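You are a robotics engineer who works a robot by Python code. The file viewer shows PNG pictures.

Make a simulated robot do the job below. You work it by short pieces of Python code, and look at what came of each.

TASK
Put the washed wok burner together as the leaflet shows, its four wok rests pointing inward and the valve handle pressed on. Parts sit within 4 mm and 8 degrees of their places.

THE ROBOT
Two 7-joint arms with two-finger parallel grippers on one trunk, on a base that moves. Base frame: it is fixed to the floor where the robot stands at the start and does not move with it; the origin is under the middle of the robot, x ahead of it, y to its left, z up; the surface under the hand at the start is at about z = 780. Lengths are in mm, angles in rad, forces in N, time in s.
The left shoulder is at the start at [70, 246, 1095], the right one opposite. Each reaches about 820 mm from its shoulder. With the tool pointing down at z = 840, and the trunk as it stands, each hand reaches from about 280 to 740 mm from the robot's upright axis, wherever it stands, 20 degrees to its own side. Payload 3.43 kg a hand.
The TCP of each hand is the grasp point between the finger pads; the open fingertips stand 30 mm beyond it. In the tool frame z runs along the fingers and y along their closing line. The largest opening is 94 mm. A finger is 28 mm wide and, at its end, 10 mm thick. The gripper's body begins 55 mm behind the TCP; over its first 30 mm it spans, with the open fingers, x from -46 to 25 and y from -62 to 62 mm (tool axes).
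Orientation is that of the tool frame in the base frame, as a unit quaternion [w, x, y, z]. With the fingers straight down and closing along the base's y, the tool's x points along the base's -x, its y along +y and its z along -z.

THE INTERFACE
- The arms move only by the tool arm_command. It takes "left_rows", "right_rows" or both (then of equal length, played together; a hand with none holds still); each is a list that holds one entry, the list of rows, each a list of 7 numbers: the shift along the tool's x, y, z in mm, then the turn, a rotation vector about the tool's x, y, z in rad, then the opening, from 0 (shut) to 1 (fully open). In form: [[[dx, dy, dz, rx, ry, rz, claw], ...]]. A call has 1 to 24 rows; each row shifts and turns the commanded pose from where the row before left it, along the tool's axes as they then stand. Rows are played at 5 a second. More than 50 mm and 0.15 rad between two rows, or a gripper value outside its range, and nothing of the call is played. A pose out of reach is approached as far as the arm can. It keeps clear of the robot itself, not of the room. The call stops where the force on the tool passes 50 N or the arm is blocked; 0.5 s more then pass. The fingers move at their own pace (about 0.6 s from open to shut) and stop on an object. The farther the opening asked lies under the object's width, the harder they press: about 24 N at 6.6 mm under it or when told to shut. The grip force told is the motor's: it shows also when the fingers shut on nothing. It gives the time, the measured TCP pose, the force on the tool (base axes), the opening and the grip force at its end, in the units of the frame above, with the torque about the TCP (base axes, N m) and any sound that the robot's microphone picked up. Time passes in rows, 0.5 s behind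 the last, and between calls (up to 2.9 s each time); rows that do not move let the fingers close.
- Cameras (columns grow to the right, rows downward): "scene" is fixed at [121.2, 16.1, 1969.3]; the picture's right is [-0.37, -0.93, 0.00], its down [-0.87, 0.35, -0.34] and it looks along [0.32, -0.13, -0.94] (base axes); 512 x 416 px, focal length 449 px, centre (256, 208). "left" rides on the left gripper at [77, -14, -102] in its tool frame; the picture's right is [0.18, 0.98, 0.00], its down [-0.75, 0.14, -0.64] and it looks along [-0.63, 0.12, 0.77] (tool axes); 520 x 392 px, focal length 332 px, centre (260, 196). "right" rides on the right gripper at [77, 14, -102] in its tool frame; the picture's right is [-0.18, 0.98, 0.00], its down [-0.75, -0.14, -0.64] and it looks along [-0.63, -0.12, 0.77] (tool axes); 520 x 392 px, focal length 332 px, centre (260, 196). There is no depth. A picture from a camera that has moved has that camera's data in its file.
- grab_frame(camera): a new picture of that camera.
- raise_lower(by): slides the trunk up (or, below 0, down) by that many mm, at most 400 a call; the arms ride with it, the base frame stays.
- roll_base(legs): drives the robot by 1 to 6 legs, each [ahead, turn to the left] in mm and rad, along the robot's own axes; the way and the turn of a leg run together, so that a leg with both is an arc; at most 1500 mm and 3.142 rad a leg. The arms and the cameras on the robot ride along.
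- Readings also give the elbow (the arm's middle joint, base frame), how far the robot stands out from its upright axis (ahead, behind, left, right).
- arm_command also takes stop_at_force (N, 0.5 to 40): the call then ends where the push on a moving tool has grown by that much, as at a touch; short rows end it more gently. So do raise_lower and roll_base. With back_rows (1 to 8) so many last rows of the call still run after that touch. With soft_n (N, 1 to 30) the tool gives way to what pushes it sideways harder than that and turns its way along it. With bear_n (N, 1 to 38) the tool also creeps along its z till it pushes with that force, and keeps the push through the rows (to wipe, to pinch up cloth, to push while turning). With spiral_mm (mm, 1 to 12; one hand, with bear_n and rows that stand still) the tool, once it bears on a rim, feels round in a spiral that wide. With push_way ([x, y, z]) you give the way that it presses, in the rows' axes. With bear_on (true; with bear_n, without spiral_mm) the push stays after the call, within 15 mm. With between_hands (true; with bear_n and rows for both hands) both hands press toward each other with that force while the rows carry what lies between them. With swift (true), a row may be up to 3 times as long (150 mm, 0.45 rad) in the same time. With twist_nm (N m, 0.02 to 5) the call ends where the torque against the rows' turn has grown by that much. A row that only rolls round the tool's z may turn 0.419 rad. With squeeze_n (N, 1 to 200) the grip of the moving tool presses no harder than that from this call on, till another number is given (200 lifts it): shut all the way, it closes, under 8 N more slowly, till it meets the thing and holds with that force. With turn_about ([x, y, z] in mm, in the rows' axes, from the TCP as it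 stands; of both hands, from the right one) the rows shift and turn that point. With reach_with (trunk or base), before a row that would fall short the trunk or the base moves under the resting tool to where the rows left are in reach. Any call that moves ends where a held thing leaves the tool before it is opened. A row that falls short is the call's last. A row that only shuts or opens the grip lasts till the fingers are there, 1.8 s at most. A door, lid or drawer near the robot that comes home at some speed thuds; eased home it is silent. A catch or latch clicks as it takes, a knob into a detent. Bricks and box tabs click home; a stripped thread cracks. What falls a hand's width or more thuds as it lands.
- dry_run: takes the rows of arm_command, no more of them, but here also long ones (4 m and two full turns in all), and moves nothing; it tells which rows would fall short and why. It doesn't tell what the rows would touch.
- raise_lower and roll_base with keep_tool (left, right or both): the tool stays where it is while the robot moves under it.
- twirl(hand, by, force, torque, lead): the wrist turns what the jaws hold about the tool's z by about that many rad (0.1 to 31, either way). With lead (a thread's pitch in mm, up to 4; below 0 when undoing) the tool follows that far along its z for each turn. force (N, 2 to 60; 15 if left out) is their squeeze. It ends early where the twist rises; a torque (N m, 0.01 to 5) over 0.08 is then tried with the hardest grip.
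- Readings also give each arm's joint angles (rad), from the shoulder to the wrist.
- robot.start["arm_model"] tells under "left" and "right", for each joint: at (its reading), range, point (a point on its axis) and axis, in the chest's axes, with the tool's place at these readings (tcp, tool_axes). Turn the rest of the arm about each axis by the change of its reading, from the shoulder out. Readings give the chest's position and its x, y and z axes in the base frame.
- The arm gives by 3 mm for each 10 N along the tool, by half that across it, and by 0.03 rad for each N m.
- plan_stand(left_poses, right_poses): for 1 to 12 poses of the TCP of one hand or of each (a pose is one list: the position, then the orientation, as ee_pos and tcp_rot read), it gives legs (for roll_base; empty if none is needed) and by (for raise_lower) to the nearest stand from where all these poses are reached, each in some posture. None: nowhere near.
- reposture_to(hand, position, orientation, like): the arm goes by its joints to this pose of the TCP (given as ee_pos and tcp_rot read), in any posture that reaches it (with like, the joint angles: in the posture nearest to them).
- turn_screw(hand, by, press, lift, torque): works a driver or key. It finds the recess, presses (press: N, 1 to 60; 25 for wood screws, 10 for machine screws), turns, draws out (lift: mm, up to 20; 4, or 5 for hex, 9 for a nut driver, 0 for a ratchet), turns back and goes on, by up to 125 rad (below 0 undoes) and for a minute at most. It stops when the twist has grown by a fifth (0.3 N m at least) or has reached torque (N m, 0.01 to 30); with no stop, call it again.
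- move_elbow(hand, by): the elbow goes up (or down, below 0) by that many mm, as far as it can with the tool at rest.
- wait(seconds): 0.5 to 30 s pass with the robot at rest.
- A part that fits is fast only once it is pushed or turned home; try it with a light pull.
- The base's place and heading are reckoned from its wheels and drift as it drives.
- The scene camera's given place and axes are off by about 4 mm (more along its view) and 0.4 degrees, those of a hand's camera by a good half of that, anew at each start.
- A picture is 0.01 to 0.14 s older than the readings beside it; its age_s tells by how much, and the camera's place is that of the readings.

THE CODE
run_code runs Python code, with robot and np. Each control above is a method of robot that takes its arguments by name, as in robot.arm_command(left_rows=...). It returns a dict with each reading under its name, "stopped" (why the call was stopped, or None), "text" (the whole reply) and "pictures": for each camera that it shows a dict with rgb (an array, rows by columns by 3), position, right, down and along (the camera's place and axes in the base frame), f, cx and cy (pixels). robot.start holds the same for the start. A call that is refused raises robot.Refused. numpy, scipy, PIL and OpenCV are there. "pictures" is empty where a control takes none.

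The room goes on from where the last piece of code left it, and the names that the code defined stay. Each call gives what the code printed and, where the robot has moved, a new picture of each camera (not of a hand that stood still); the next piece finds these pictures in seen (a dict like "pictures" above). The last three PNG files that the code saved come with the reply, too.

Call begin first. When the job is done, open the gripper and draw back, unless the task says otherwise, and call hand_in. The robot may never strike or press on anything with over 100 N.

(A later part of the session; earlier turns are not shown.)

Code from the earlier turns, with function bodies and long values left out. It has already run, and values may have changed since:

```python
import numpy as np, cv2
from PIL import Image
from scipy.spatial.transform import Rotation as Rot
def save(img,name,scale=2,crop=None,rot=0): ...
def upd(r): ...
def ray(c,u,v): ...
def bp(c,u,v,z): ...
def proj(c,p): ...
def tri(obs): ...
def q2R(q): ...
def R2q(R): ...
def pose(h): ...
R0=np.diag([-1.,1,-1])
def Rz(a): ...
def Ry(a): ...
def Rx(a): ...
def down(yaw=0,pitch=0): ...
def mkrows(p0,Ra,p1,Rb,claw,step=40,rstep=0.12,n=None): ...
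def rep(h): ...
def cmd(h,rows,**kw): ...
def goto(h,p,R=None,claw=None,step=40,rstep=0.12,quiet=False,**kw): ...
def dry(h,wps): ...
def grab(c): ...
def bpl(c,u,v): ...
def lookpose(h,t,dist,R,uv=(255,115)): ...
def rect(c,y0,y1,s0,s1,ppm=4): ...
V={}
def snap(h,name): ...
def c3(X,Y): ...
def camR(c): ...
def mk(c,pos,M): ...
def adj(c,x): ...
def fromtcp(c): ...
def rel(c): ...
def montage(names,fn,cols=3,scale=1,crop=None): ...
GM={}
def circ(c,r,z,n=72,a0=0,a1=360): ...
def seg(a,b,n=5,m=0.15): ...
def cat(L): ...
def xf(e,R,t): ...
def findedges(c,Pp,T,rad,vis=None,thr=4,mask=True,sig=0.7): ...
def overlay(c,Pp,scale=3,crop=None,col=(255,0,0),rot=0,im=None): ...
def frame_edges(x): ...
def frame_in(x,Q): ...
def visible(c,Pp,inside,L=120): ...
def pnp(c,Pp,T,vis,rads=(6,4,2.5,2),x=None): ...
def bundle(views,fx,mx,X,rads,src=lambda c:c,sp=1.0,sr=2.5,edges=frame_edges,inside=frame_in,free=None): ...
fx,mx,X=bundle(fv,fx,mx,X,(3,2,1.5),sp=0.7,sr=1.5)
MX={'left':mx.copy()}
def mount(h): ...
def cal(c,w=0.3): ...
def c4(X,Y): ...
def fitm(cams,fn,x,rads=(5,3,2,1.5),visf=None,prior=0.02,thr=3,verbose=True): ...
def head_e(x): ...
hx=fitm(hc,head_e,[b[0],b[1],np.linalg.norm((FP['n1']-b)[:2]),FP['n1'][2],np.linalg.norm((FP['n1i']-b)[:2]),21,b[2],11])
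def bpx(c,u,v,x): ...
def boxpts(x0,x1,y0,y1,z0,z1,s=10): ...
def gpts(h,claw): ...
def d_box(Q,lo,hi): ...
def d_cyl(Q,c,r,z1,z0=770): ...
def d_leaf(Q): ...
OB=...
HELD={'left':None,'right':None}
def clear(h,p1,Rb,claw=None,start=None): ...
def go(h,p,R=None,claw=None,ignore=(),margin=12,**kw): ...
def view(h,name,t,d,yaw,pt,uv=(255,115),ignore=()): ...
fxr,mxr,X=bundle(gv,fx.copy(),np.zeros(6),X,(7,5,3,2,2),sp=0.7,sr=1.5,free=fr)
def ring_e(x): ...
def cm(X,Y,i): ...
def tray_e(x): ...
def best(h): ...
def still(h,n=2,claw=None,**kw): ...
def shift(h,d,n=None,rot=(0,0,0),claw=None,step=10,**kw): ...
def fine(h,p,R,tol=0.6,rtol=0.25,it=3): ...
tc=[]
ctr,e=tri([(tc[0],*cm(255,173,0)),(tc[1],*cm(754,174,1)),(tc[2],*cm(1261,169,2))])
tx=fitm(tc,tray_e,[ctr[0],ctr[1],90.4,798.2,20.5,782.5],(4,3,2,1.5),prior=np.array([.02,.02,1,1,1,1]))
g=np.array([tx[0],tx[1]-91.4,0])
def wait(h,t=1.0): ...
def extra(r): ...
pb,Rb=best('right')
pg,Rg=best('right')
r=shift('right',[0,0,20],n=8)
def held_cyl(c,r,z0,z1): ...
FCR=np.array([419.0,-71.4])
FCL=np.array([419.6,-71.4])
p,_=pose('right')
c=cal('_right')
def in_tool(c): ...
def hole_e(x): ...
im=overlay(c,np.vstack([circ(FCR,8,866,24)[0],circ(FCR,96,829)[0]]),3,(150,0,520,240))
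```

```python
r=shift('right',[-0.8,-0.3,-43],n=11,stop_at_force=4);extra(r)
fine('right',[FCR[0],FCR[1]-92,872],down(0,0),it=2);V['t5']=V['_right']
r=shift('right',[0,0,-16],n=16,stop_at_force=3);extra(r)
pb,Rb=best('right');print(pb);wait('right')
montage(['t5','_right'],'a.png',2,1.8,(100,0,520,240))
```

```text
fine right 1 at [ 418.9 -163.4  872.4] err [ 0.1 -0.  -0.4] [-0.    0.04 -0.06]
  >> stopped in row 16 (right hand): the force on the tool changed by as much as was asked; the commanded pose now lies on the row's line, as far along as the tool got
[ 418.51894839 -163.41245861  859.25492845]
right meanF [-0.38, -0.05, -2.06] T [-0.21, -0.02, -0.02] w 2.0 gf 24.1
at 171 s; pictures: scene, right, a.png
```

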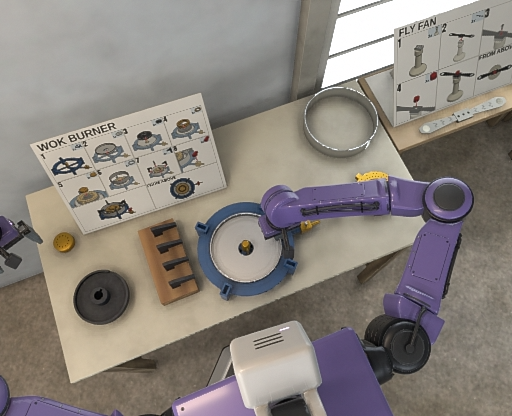

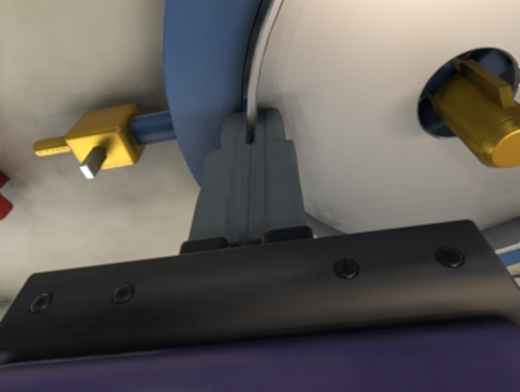

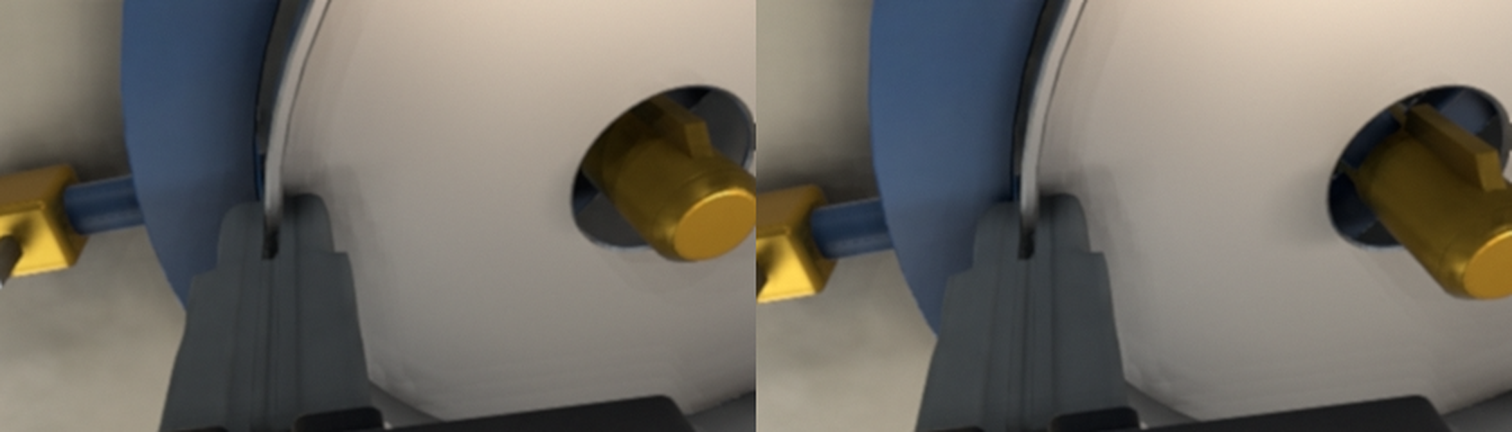

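```python
r=shift('right',[0,0,0.6],n=1);extra(r)
r=cmd('right',[[0,0,0,0,0,0,w/94] for w in (1,2,3,4,5,6,8,10,12,14)]);extra(r);wait('right',0.5)
HELD['right']=None
r=shift('right',[0,0,50],n=8,stop_at_force=5);extra(r)
still('right',1,1.0)
tc=[]
for i,(yaw,pt,d) in enumerate([(0,0,330),(90,0,330)]):
    c=view('right','u%d'%i,[419,-71.4,825],d,yaw,pt,(265,120),ignore=('frame',) if i==0 else ())
    if c: tc.append(c)
tx2=fitm(tc,tray_e,[419,-71.4,90.7,836,20.7,820],(3,2,1.5),prior=np.array([.02,.02,1,.1,1,.1]))
montage([overlay(c,tray_e(tx2)[0],3,(130,0,400,230)) for c in tc],'a.png',2)
```

```text
right meanF [0.05, 0.46, -0.43] T [0.02, 0.02, 0.03] w 17.3 gf 0.0
right p [ 347.3  -65.5 1016.9] yaw 0.0 z [-0.004  0.006 -1.   ] F [0.0, 0.4, 1.3] T [0.0, 0.01, 0.01] w 94.0 gf 0.0 stop None
right p [ 411.3 -145.5 1018.3] yaw 90.3 z [ 0.004 -0.001 -1.   ] F [0.3, 0.1, -0.1] T [0.01, 0.01, -0.01] w 94.0 gf 0.0 stop None
fit [417.45 -71.25  90.49 838.95  19.77 824.06] n 205 med 0.19
at 182 s; pictures: scene, right, a.png
```

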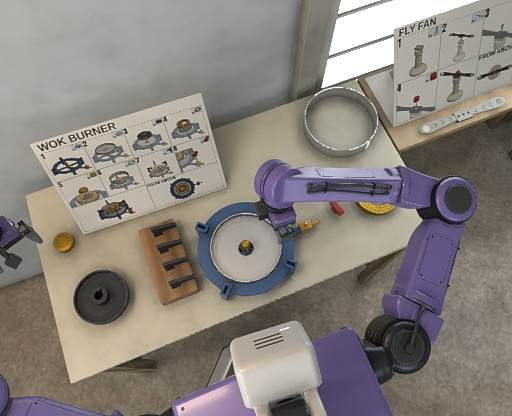

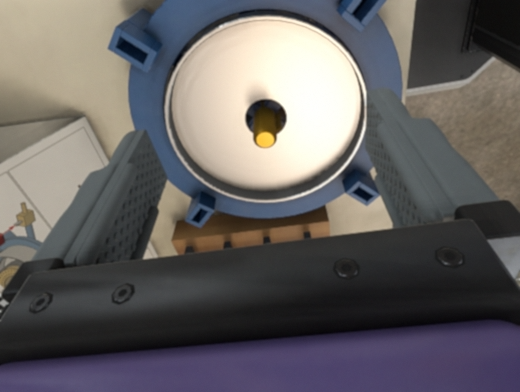

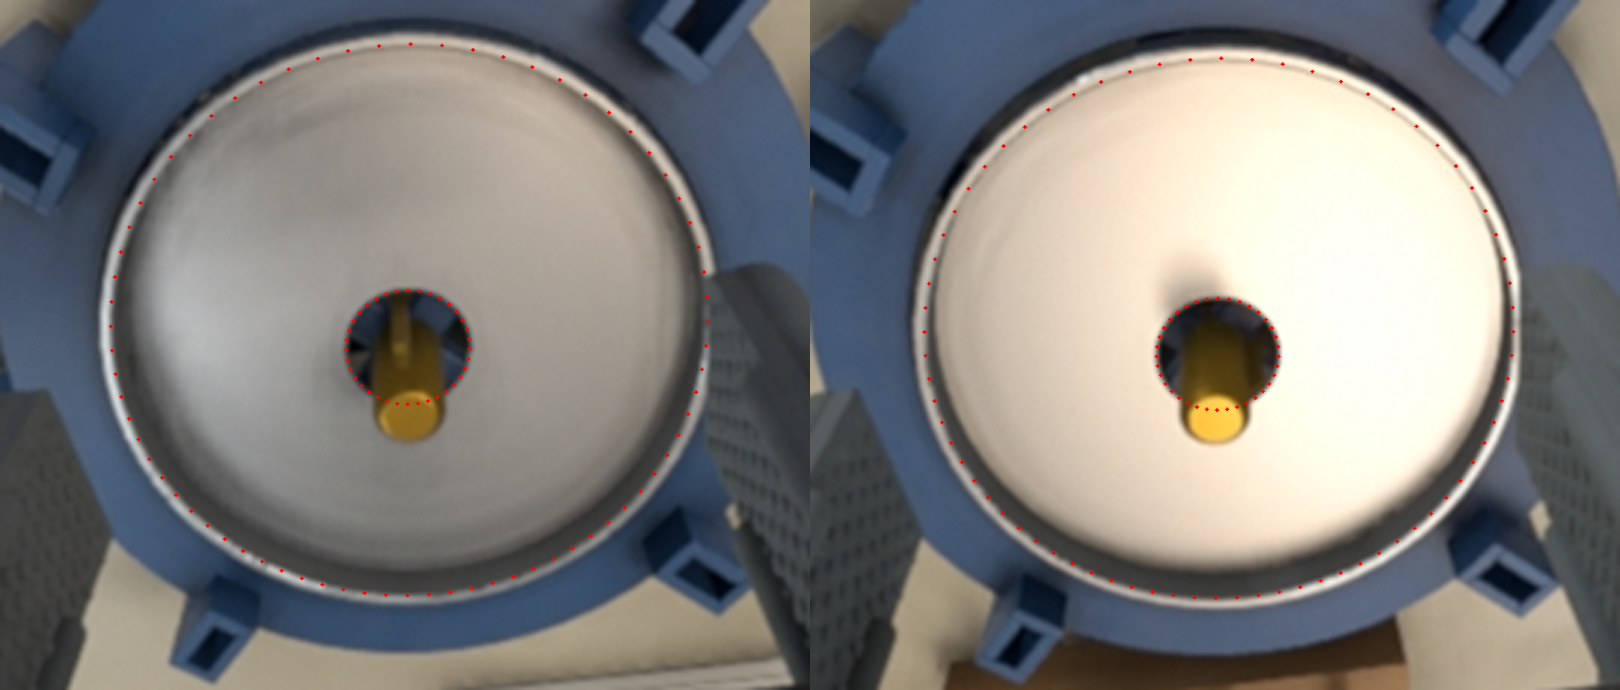

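```python
go('right',[450,-420,1010],down(45,0))
go('left',[450,200,1020],down(0,0))
tc=[]
for i,(yaw,pt,d) in enumerate([(-10,15,290),(-90,15,290),(-140,0,290)]):
    c=view('left','v%d'%i,[419.6,-71.4,830],d,yaw,pt,(255,120))
    if c: tc.append(c)
def tray_t(x):
    e=cat([circ((0,0),x[2],0),circ((0,0),x[2]+3,0),circ((0,0),20,-x[4],36)]);return xf(e,Rx(x[5])@Ry(x[6]),np.array([x[0],x[1],x[3]]))
tx3=fitm(tc,tray_t,[418,-71.4,90.2,838,16,0,0],(3,2,1.5),prior=np.array([.02,.02,1,.1,1,.1,.1]))
montage([overlay(c,tray_t(tx3)[0],3,(120,0,400,230)) for c in tc],'a.png',2)
def spoke_e(zt,zb,w):
    L=[]
    for k in range(4):
        L.append(xf(cat([seg((20,s*w,z),(85,s*w,z),4) for s in (1,-1) for z in (zt,zb)]),Rz(45.1+90*k),np.r_[FCL,0]))
    return cat(L)
sp=np.vstack([spoke_e(820,812,6)[0],circ(FCL,10,860,24)[0],circ(FCL,8,864,24)[0]])
montage([overlay(adj(V[k],MX['left']+X[k]),sp,5,(170,30,340,200)) for k in ('f2','f12')],'b.png',2)
```

```text
right p [ 448.4 -422.1 1013. ] yaw 44.7 z [-0.    -0.004 -1.   ] F [0.3, -0.6, 0.2] T [0.02, 0.04, -0.01] w 94.0 gf 0.0 stop None
left p [ 452.1  193.6 1020.1] yaw 0.3 z [ 0.002  0.004 -1.   ] F [1.0, -0.4, -0.5] T [-0.01, -0.03, 0.02] w 94.1 gf 0.1 stop None
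left p [326.6 -59.6 970.4] yaw -10.1 z [ 0.251 -0.046 -0.967] F [-0.1, -0.2, -0.1] T [0.0, 0.0, 0.03] w 94.1 gf 0.1 stop None
left p [408.4  19.6 970.2] yaw -90.3 z [-0.001 -0.269 -0.963] F [0.8, -1.1, 0.0] T [-0.01, 0.0, -0.02] w 94.1 gf 0.0 stop None
left p [454.2 -30.8 988.5] yaw -139.9 z [-0.002  0.006 -1.   ] F [-0.7, -0.1, 0.3] T [-0.01, -0.06, -0.01] w 94.1 gf 0.0 stop None
fit [ 4.1872e+02 -7.1200e+01  9.0560e+01  8.3716e+02  1.6330e+01  4.2000e-01
 -3.4000e-01] n 473 med 0.39
at 194 s; pictures: scene, right, left, a.png, b.png
```

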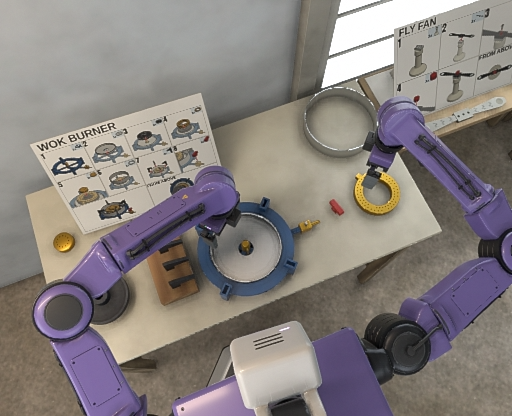

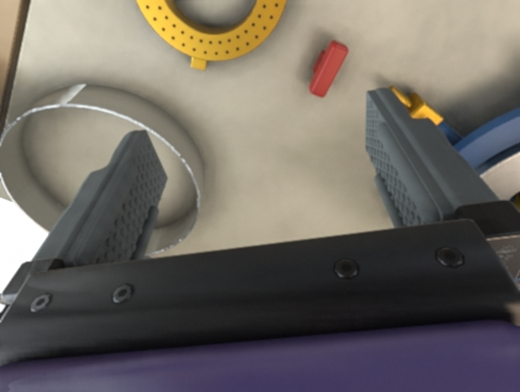

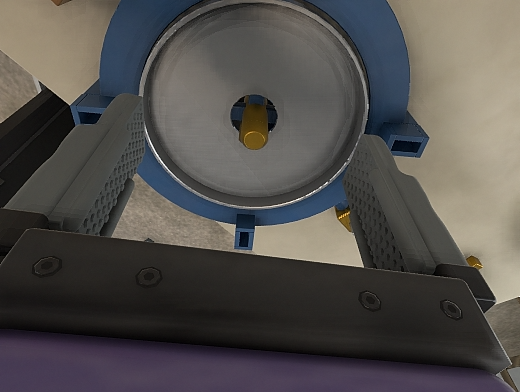

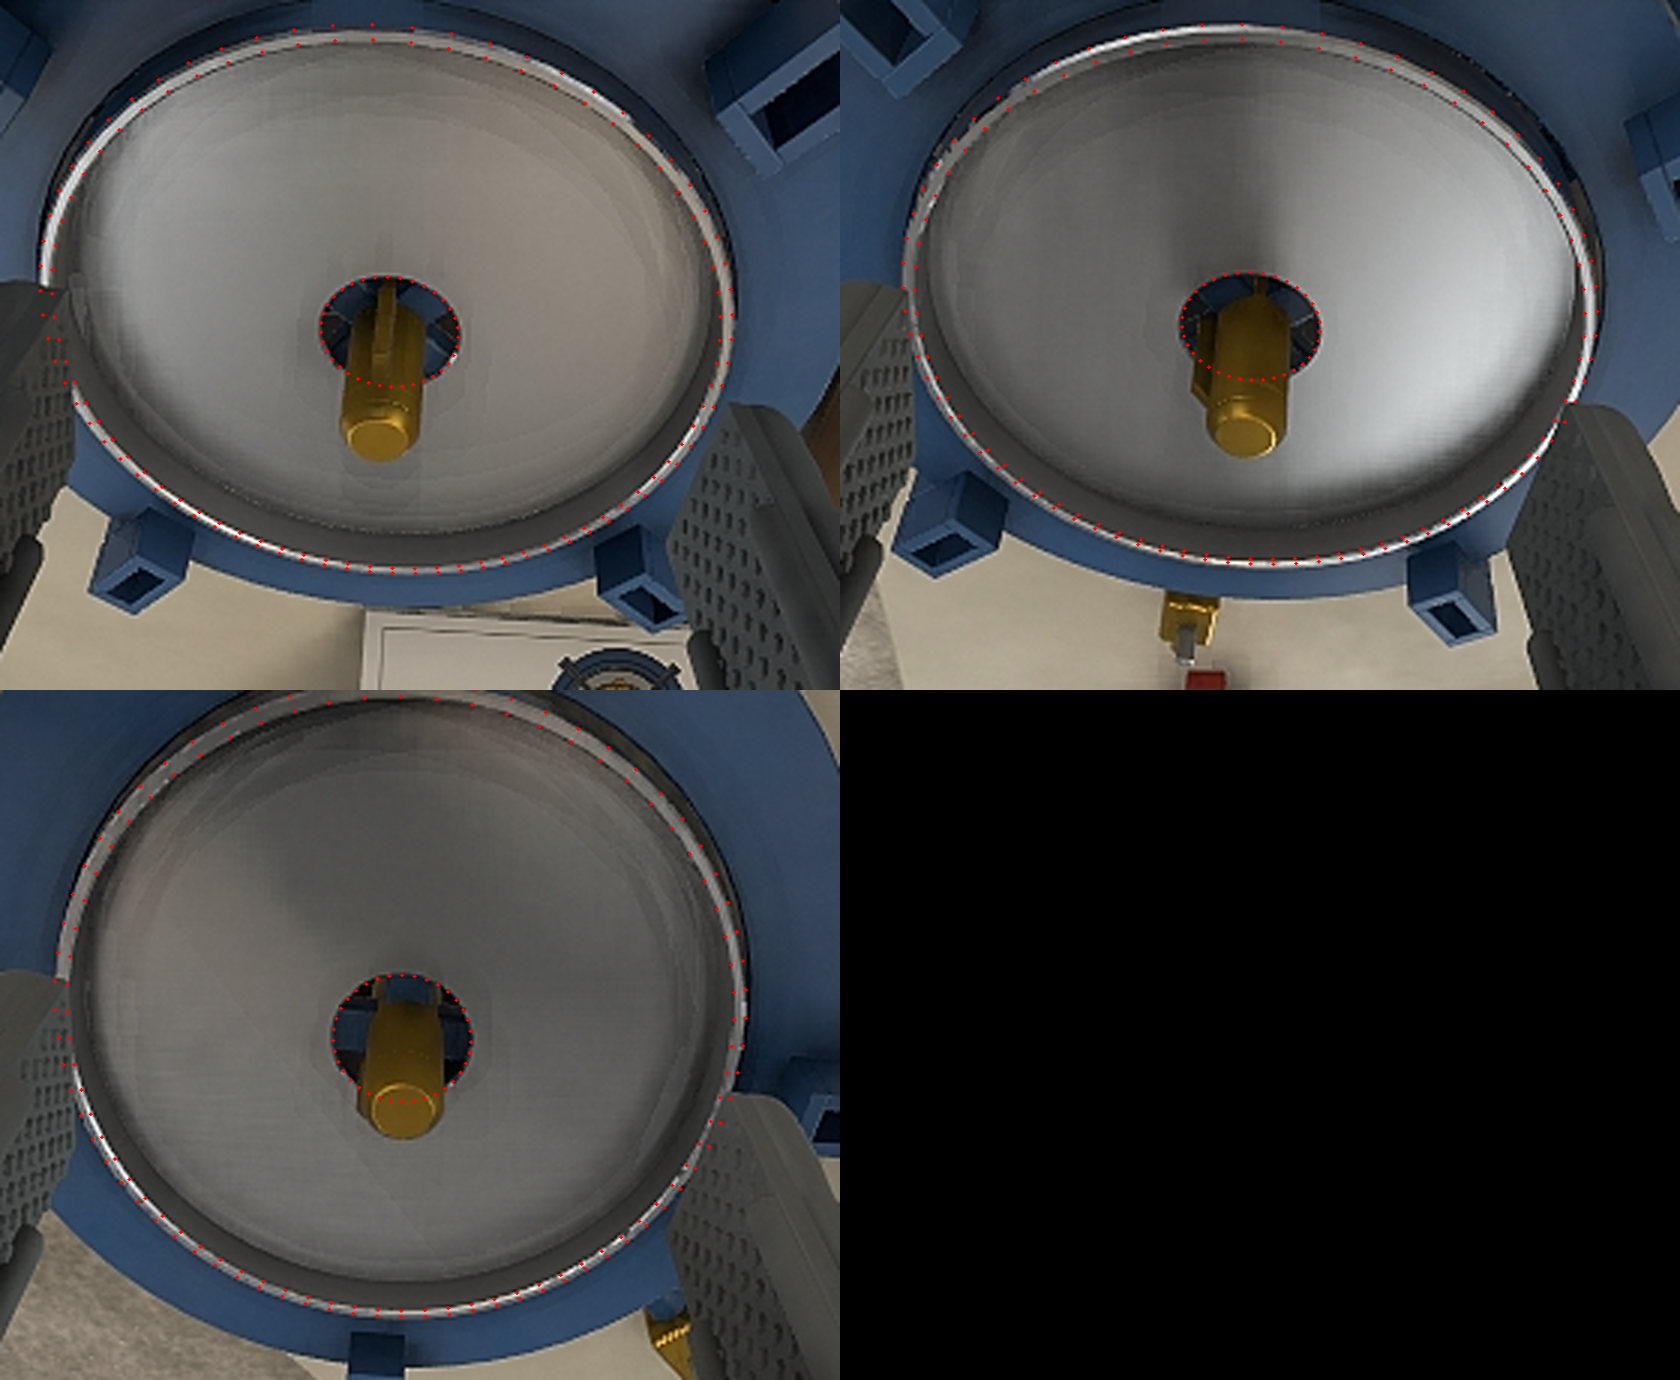

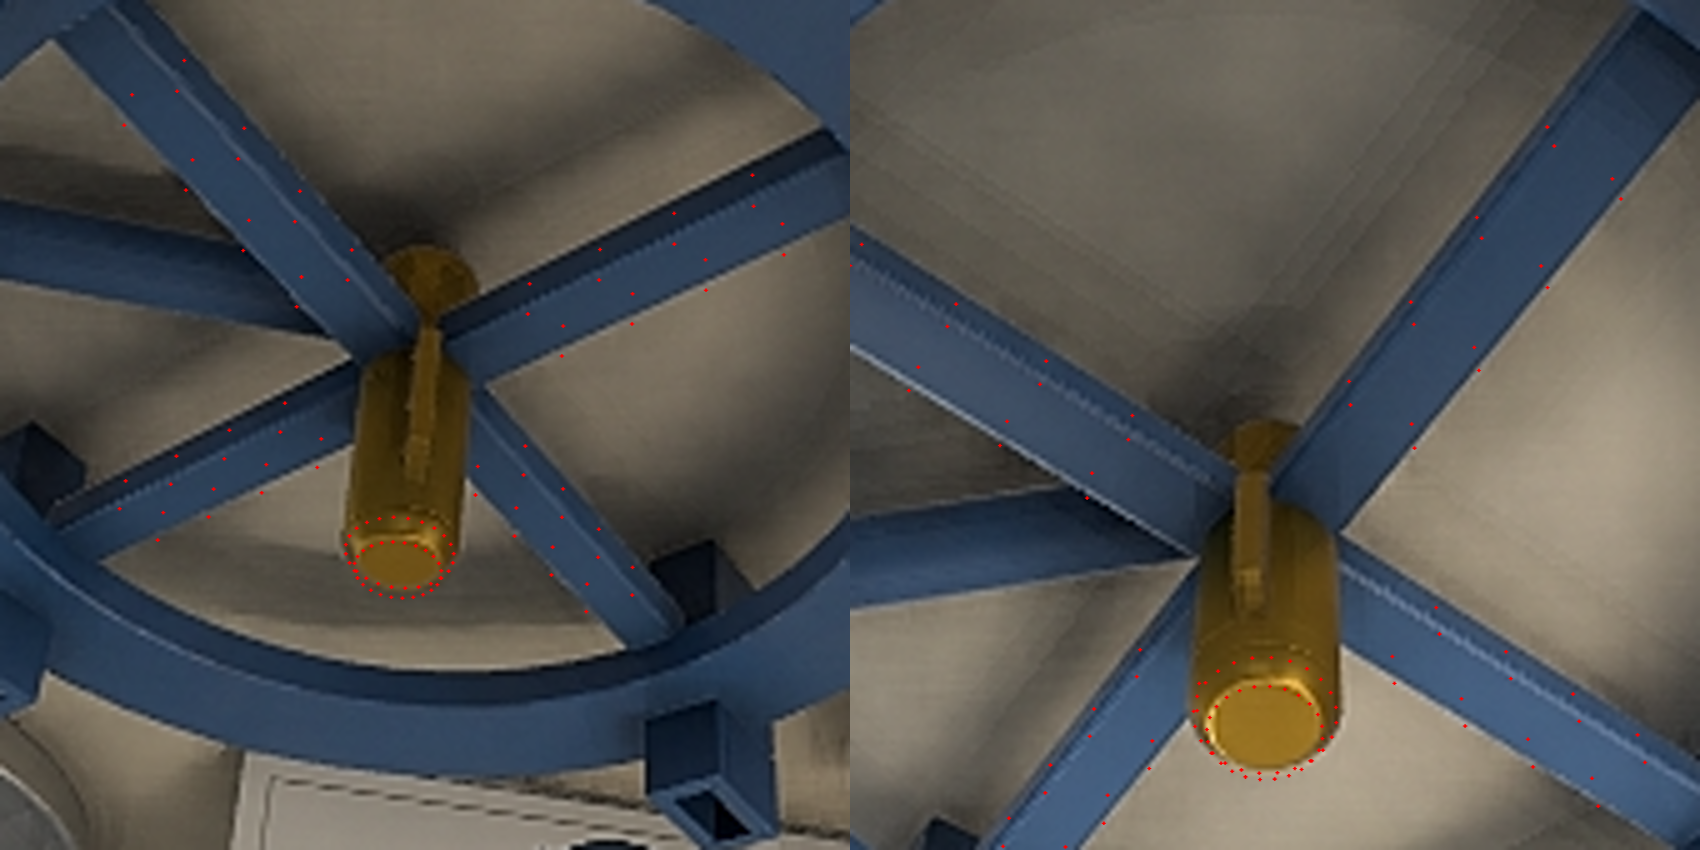

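```python
go('left',[440,200,1000],down(-60,0))
c1=view('left','h3',[440.6,321.5,805],250,20,0,(255,110))
hx2=fitm([c1],head_e,hx,(6,4,2,1.5),prior=np.r_[.02,.02,np.ones(6)*5])
go('left',[hx2[0],hx2[1],885],down(20,0),claw=0.7)
fine('left',[hx2[0],hx2[1],875],down(20,0),it=2)
c2=cal('_left');c2['mask']=GM['left']*0
Image.fromarray(overlay(c2,head_e(hx2)[0],3,(60,0,460,260))).save('a.png')
```

```text
left p [441.9 200.2 998.7] yaw -59.7 z [ 0.004 -0.009 -1.   ] F [-0.2, 1.1, -0.1] T [0.0, 0.0, 0.03] w 94.1 gf 0.0 stop None
left p [416.1 308.1 934.2] yaw 19.8 z [ 0.003  0.007 -1.   ] F [0.0, 0.2, 0.9] T [-0.01, -0.04, -0.03] w 94.1 gf 0.1 stop None
fit [440.93 321.15  69.97 815.25  64.92  21.98 830.96  11.53] n 209 med 0.13
left p [442.7 322.9 885. ] yaw 19.8 z [-0.004  0.001 -1.   ] F [0.2, -0.4, 0.4] T [-0.03, 0.0, -0.02] w 66.1 gf 0.0 stop None
fine left 2 at [440.8 321.3 874.3] err [ 0.1 -0.1  0.7] [-0.03 -0.19 -0.27]
at 202 s; pictures: scene, left, a.png
```

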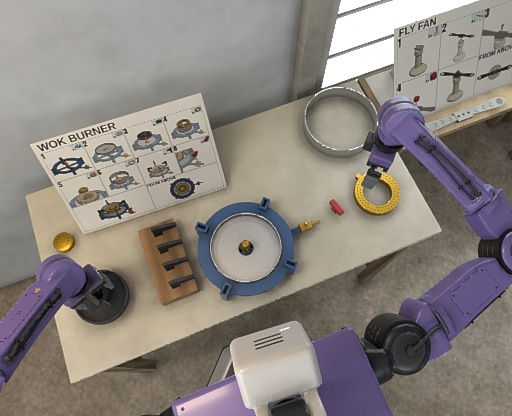

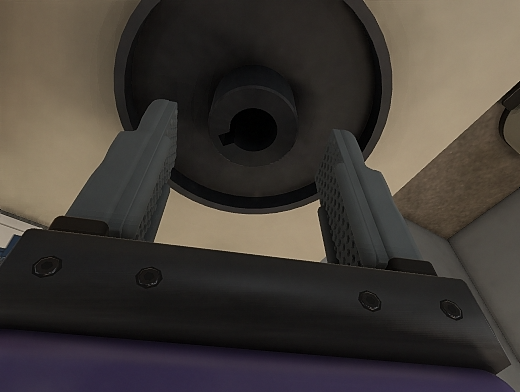

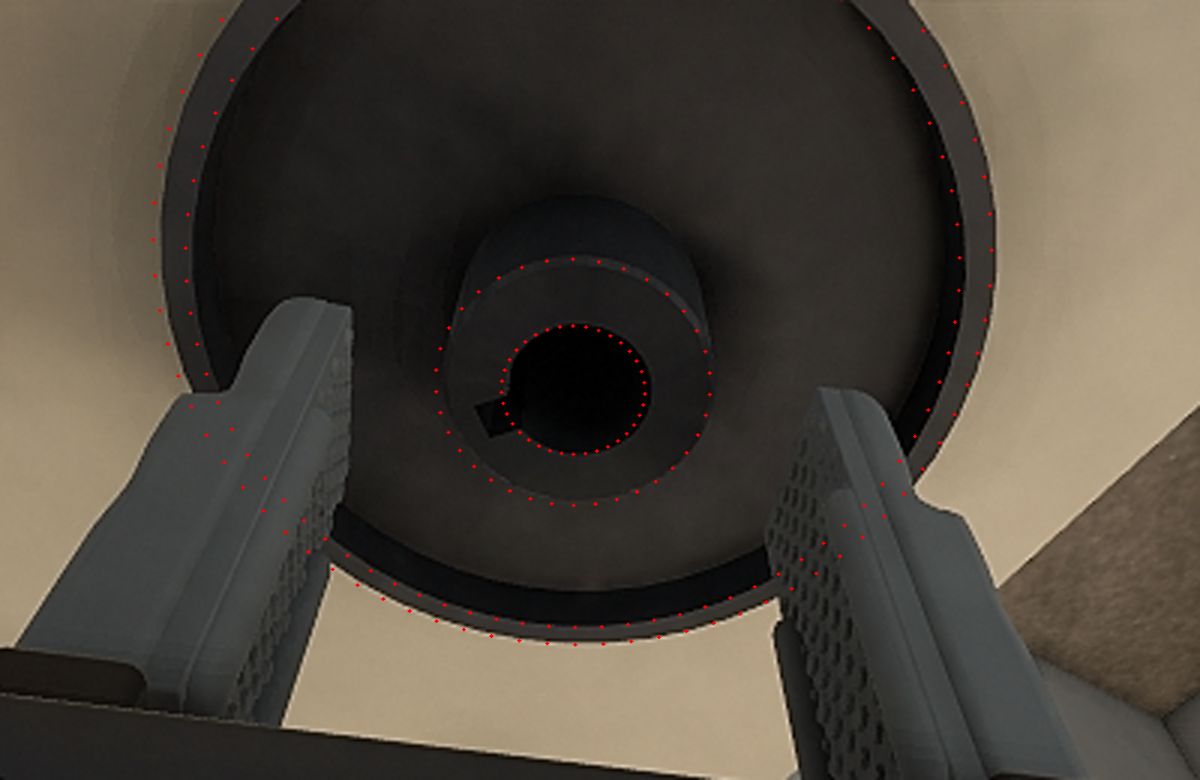

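```python
def gmask(h,w):
    # finger + body silhouette for an opening w
    m=np.zeros((392,520),np.uint8);c=mount(h)
    for sg in (1,-1):
        for b in (boxpts(-15,15,w/2-.5,w/2+11,0,31,100),boxpts(-16,16,w/2-.5,w/2+22,-50,10,100)):
            cv2.fillConvexPoly(m,cv2.convexHull(proj(c,b*[1,sg,1]).astype(np.int32)),1)
    cv2.fillPoly(m,[np.array([(0,222),(520,278),(520,392),(0,392)] if h=='left' else [(0,272),(520,210),(520,392),(0,392)])],1)
    return cv2.dilate(m,np.ones((5,5),np.uint8))
c2=cal('_left');c2['mask']=gmask('left',66)
hx3=fitm([c2],head_e,hx,(4,2,1.5),prior=np.r_[.02,.02,np.ones(6)*5])
o,d=ray(c2,60+580/3,196/3);t=(np.r_[hx3[:2]-22*np.array([np.cos(np.radians(20)),np.sin(np.radians(20))])]-o[:2])@d[:2]/(d[:2]@d[:2]);print('floor',o+d*t)
e=np.r_[hx3[:2],840]-c2['tp'];print(e)
r=shift('left',e,n=8,stop_at_force=4);extra(r);print(best('left')[0])
r=cmd('left',[[0,0,0,0,0,0,w/94] for w in (56,50,46,43,40,30,0)]);extra(r);wait('left')
pg,Rg=best('left');V['hg']=V['_left'];print(pg)
r=shift('left',[0,0,25],n=8);extra(r);wait('left',1.5)
pb,Rb=best('left');V['hl']=V['_left'];print(pb)
montage(['hg','hl'],'a.png',2,1.8,(50,0,470,240))
```

```text
fit [440.18 321.9   69.74 815.26  64.75  21.96 830.95  11.57] n 155 med 0.14
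floor [421.44496942 310.76345907 803.76129615]
[ -0.54453666   0.63137551 -34.41538021]
[439.05683577 320.99832538 839.54935503]
left meanF [0.25, 2.71, 0.83] T [0.03, -0.06, 0.01] w 42.8 gf 23.9
[439.37824532 320.46902688 840.36043156]
left meanF [0.06, -0.04, -12.19] T [0.01, 0.01, 0.01] w 42.8 gf 23.3
[439.2664711  319.43840008 865.24597576]
at 211 s; pictures: scene, left, a.png
```

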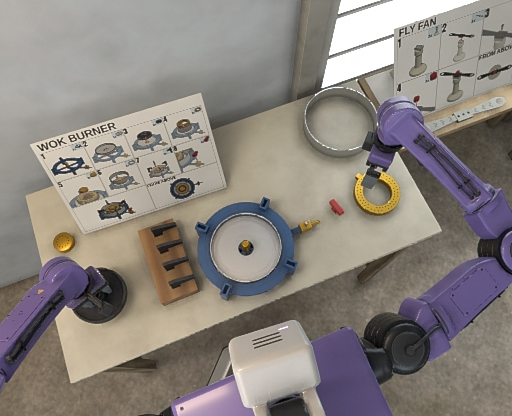

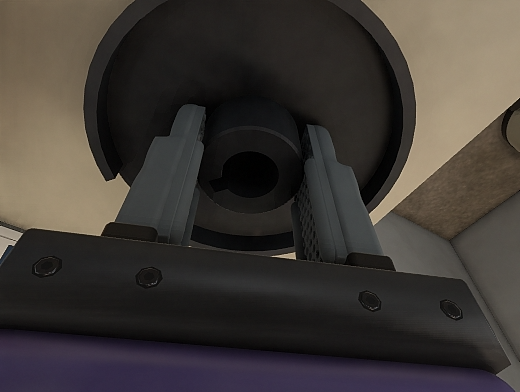

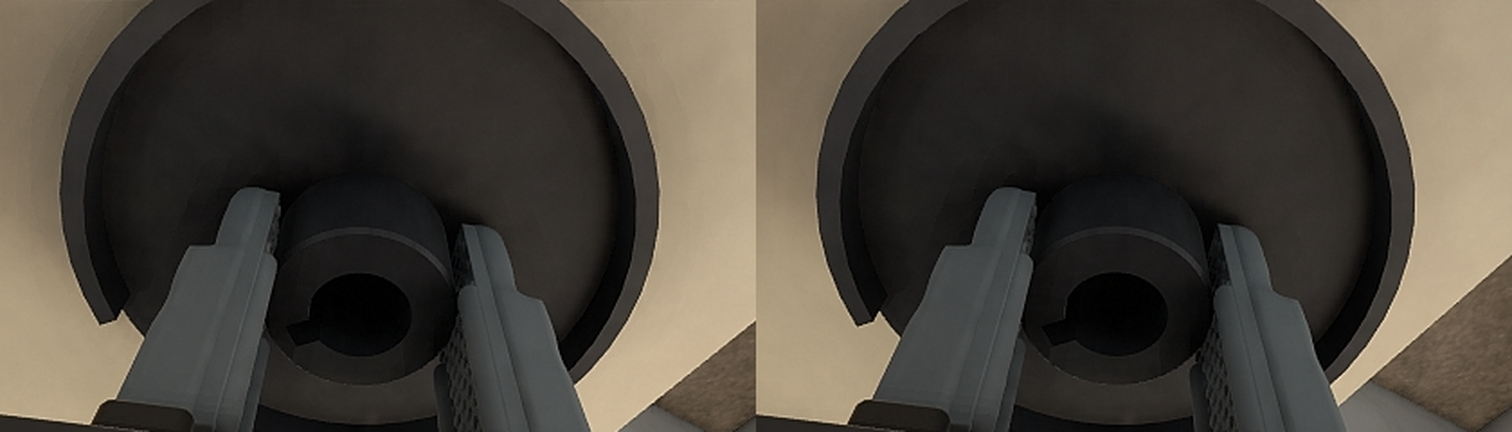

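```python
def in_hand(c,w):
    if isinstance(c,str): c=V[c]
    m=mount(c['h']);d=mk(c,R0@m['position'],R0@camR(m));d['mask']=gmask(c['h'],w);return d
def P6(x): return Rx(x[3])@Ry(x[4])@Rz(x[5]),np.array(x[:3])
def head_m(x):   # origin: bottom centre; +x to the notch
    L=[circ((0,0),69.9,35.2,72,10,350),circ((0,0),64.9,35.2,72,10,350),circ((0,0),21.9,51,36),circ((0,0),11.55,51,36,20,340)]
    for s in (1,-1): L+=[seg((65,s*8.9,35.2),(69.3,s*8.9,35.2),4,.3),seg((11.5,s*2.95,51),(17.1,s*2.95,51),4,.3)]
    L+=[seg((17.1,-2.9,51),(17.1,2.9,51),3,.3)]
    return xf(cat(L),*P6(x))
ch=in_hand('hl',43)
hh=fitm([ch],head_m,[0,0,-60,0,0,-60.3],(5,3,2,1.5),thr=2)
Image.fromarray(overlay(ch,head_m(hh)[0],3,(60,0,460,260))).save('a.png')
del OB['head']
HELD['left']=held_cyl((0,0),70,25,61)
def tool_for(x,Rw,pw):
    Ro,to=P6(x);RH=Rw@Ro.T;return np.array(pw)-RH@to,RH@R0
goto('left',[440,320,965],down(20,0),step=15)
pt_,Rt_=tool_for(hh,Rz(180.1),[FCL[0],FCL[1],895]);print(pt_,Rt_)
dry('left',[(pt_,Rt_),(pt_-[0,0,76],Rt_)])
```

```text
fit [  1.51   0.21 -59.93   0.    -0.08 -60.21] n 132 med 0.16
left p [439.3 321.  964.9] yaw 20.3 z [-0.     0.002 -1.   ] F [0.2, 0.2, -12.0] T [-0.04, 0.02, -0.01] w 42.8 gf 23.5 stop None
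[420.1265359  -70.06617174 954.93317766] [[ 4.95260740e-01  8.68744131e-01  6.58958017e-04]
 [ 8.68743123e-01 -4.95261171e-01  1.32604249e-03]
 [ 1.47834795e-03 -8.42715388e-05 -9.99998904e-01]]
every row is in reach
at 213 s; pictures: scene, left, a.png
```

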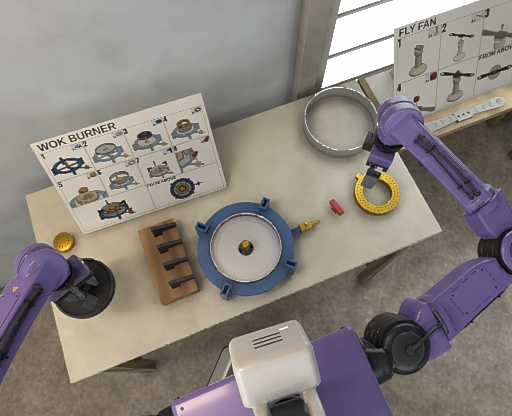

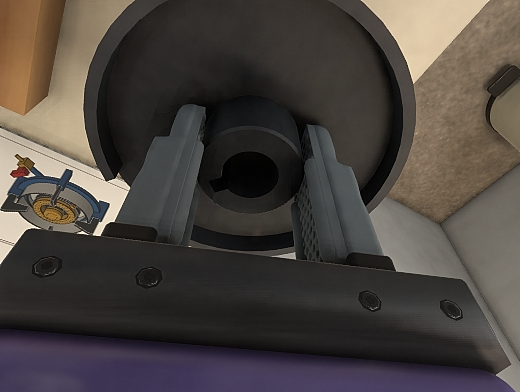

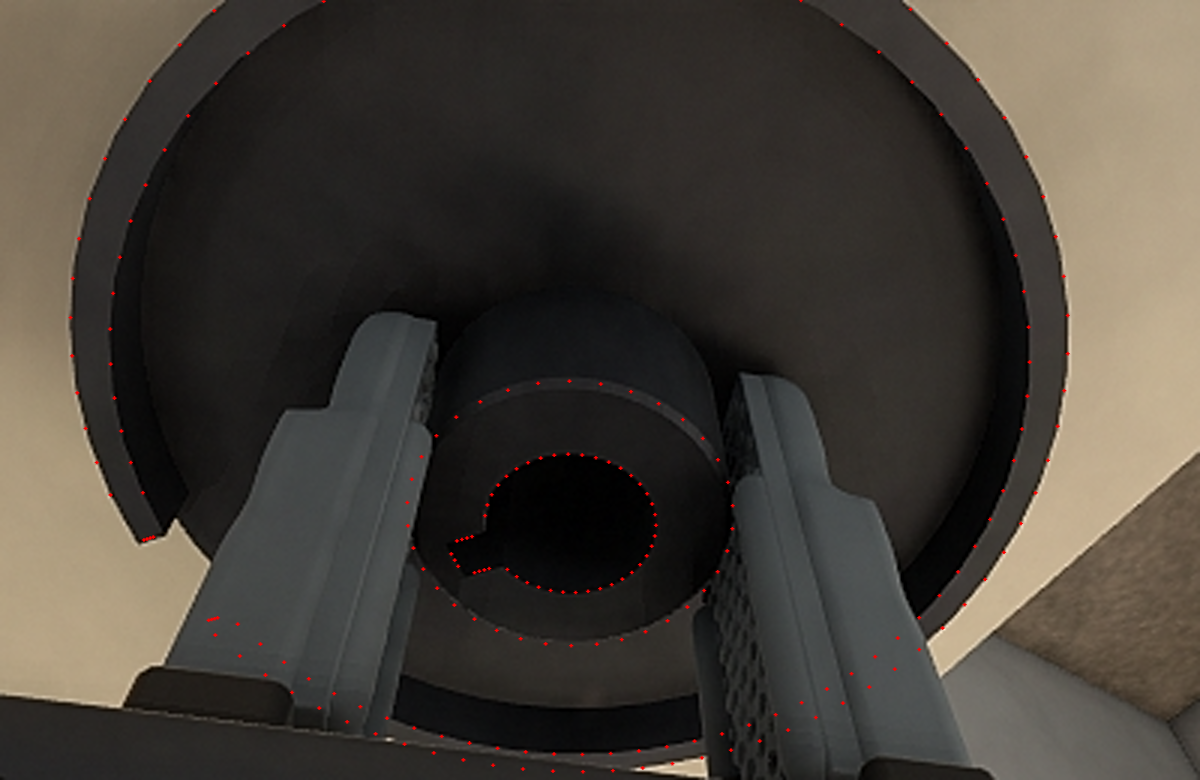

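```python
go('left',pt_+[0,0,10],Rt_,step=20,rstep=0.1)
pt_,Rt_=tool_for(hh,Rz(180.1),[FCL[0],FCL[1],872])
goto('left',pt_+[0,0,4],Rt_,step=10)
fine('left',pt_,Rt_)
hh2=fitm([in_hand('_left',43)],head_m,hh,(3,2,1.5),thr=2)
c=cal('_left')
Pp,T=frame_edges(fx);vis=visible(c,Pp,lambda Q:frame_in(fx,Q))
Image.fromarray(overlay(c,Pp[vis],3,(0,0,520,280))).save('a.png');wait('left')
```

```text
left p [418.5 -70.  964.2] yaw -120.2 z [ 0.001  0.003 -1.   ] F [-0.5, -0.2, -13.6] T [0.0, -0.03, -0.01] w 42.8 gf 23.5 stop None
left p [419.6 -70.9 937.4] yaw -119.6 z [ 0.  0. -1.] F [0.2, -0.7, -11.9] T [0.0, 0.02, 0.04] w 42.8 gf 23.0 stop None
fine left 3 at [420.3 -70.2 931.3] err [-0.2  0.1  0.6] [-0.2  -0.14 -0.1 ]
fit [  1.5    0.21 -59.92  -0.    -0.11 -60.23] n 134 med 0.16
left meanF [-0.22, -0.29, -12.21] T [-0.02, -0.01, 0.01] w 42.8 gf 24.1
at 223 s; pictures: scene, left, a.png
```

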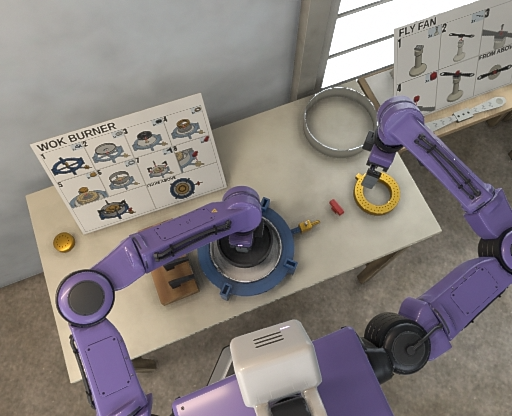

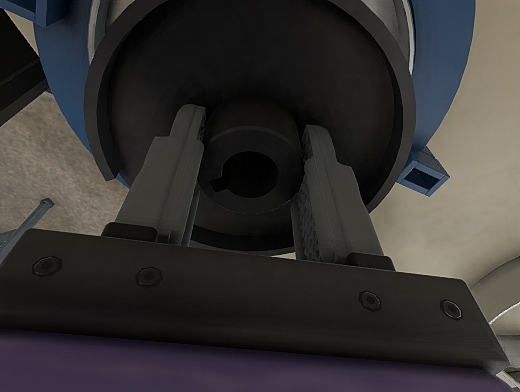

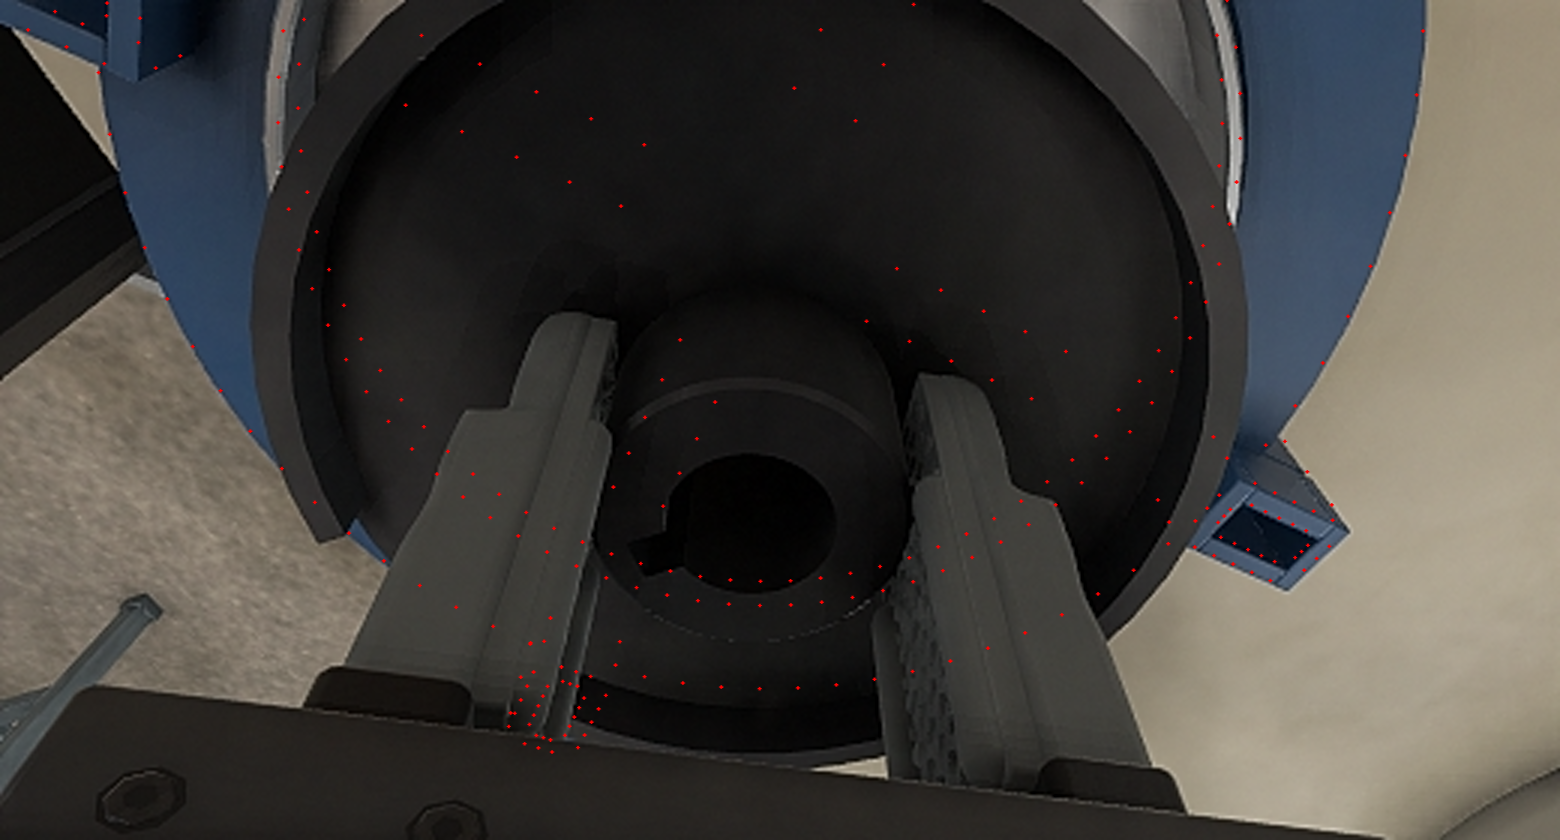

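```python
def obj_at(h,x):
    pb,Rb=best(h);RH=Rb@R0;Ro,to=P6(x);Rw=RH@Ro
    return pb+RH@to,Rot.from_matrix(Rw).as_euler('xyz',degrees=True)
for dz in (18,18,20):
    po,eo=obj_at('left',hh);e=np.clip(FCL-po[:2],-1,1)*0.6
    r=shift('left',[e[0],e[1],-dz],n=dz//2,stop_at_force=7);extra(r)
    po,eo=obj_at('left',hh);print(po.round(1),eo.round(1));wait('left',0.5)
    if r['stopped']: break
```

```text
[420.  -70.9 851. ] [-2.000e-01 -1.000e-01 -1.798e+02]
left meanF [-0.42, -0.23, -12.25] T [0.03, -0.02, -0.02] w 42.8 gf 23.6
[419.4 -71.4 833.8] [-2.000e-01 -1.000e-01 -1.798e+02]
left meanF [-0.05, -0.25, -12.29] T [0.0, -0.03, 0.02] w 42.8 gf 23.5
  >> stopped in row 8 (left hand): the force on the tool changed by as much as was asked; the commanded pose now lies on the row's line, as far along as the tool got
[418.2 -72.4 824.1] [-1.000e-01 -0.000e+00 -1.798e+02]
left meanF [0.91, -0.34, -9.98] T [-0.06, -0.03, 0.01] w 42.8 gf 23.5
at 232 s; pictures: scene, left
```

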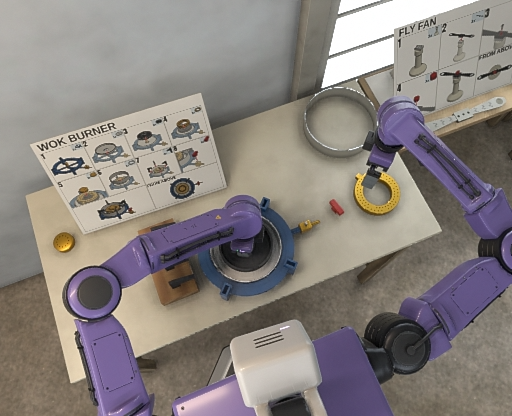

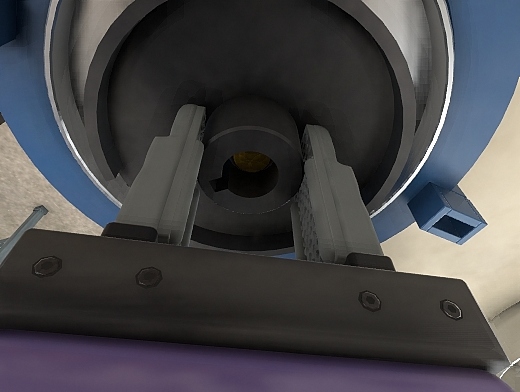

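```python
r=shift('left',[0.5,0.4,0],n=1)
for i in range(5):
    r=shift('left',[0,0,-1.2],n=2);extra(r)
    po,eo=obj_at('left',hh);print(po.round(1),eo.round(1));f=wait('left',0.5)
    if f[2]>1: break
hh2=fitm([in_hand('_left',43)],head_m,hh,(3,2,1.5),thr=2)
```

```text
[419.  -71.9 824.1] [ 1.000e-01 -1.000e-01 -1.798e+02]
left meanF [-0.38, -1.28, -6.44] T [-0.16, -0.06, 0.01] w 42.8 gf 23.3
[419.  -71.7 824.2] [ 1.000e-01 -1.000e-01 -1.798e+02]
left meanF [-1.16, 1.09, -3.1] T [-0.1, 0.0, 0.0] w 42.8 gf 24.0
[419.1 -71.7 824.2] [ 1.000e-01 -1.000e-01 -1.798e+02]
left meanF [-1.25, -1.2, -0.26] T [-0.13, 0.23, -0.05] w 42.8 gf 24.2
[419.1 -71.5 824.1] [-0.000e+00 -1.000e-01 -1.798e+02]
left meanF [-1.39, -1.97, 2.62] T [0.04, -0.01, 0.03] w 42.8 gf 23.7
fit [ 1.450e+00  2.100e-01 -5.996e+01  1.000e-02 -3.000e-02 -5.954e+01] n 138 med 0.17
at 236 s; pictures: scene
```

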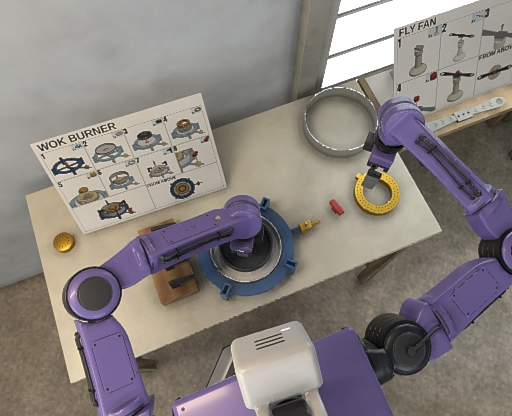

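```python
r=shift('left',[0,0,0.8],n=1)
r=cmd('left',[[0,0,0,0,0,0,w/94] for w in (38,42,46,52,60,66)]);extra(r);HELD['left']=None
r=shift('left',[0,0,60],n=8,stop_at_force=6);extra(r)
OB['frame']=lambda Q:d_cyl(Q,(420,-71),143,877)
still('left',1,1.0)
hc=[]
for i,(yaw,pt,d) in enumerate([(-120,0,270),(-10,8,270)]):
    c=view('left','w%d'%i,[419.6,-71.4,855],d,yaw,pt,(255,120))
    if c: hc.append(c)
hw=fitm(hc,head_m,[419.6,-71.4,824,0,0,180],(4,3,2,1.5),thr=2)
montage([overlay(c,head_m(hw)[0],3,(120,0,400,230)) for c in hc],'a.png',2)
```

```text
left p [434.8 -28.2 995.4] yaw -120.3 z [ 0.004 -0.002 -1.   ] F [0.2, 0.3, -0.5] T [0.02, -0.03, 0.02] w 94.0 gf 0.0 stop None
left p [354.3 -71.9 988.7] yaw -9.8 z [ 0.135 -0.016 -0.991] F [0.1, 1.6, 0.1] T [0.03, 0.0, -0.01] w 94.0 gf 0.1 stop None
fit [ 4.1967e+02 -7.0810e+01  8.2385e+02 -2.0000e-02 -3.0000e-02  1.8047e+02] n 452 med 0.17
at 248 s; pictures: scene, left, a.png
```

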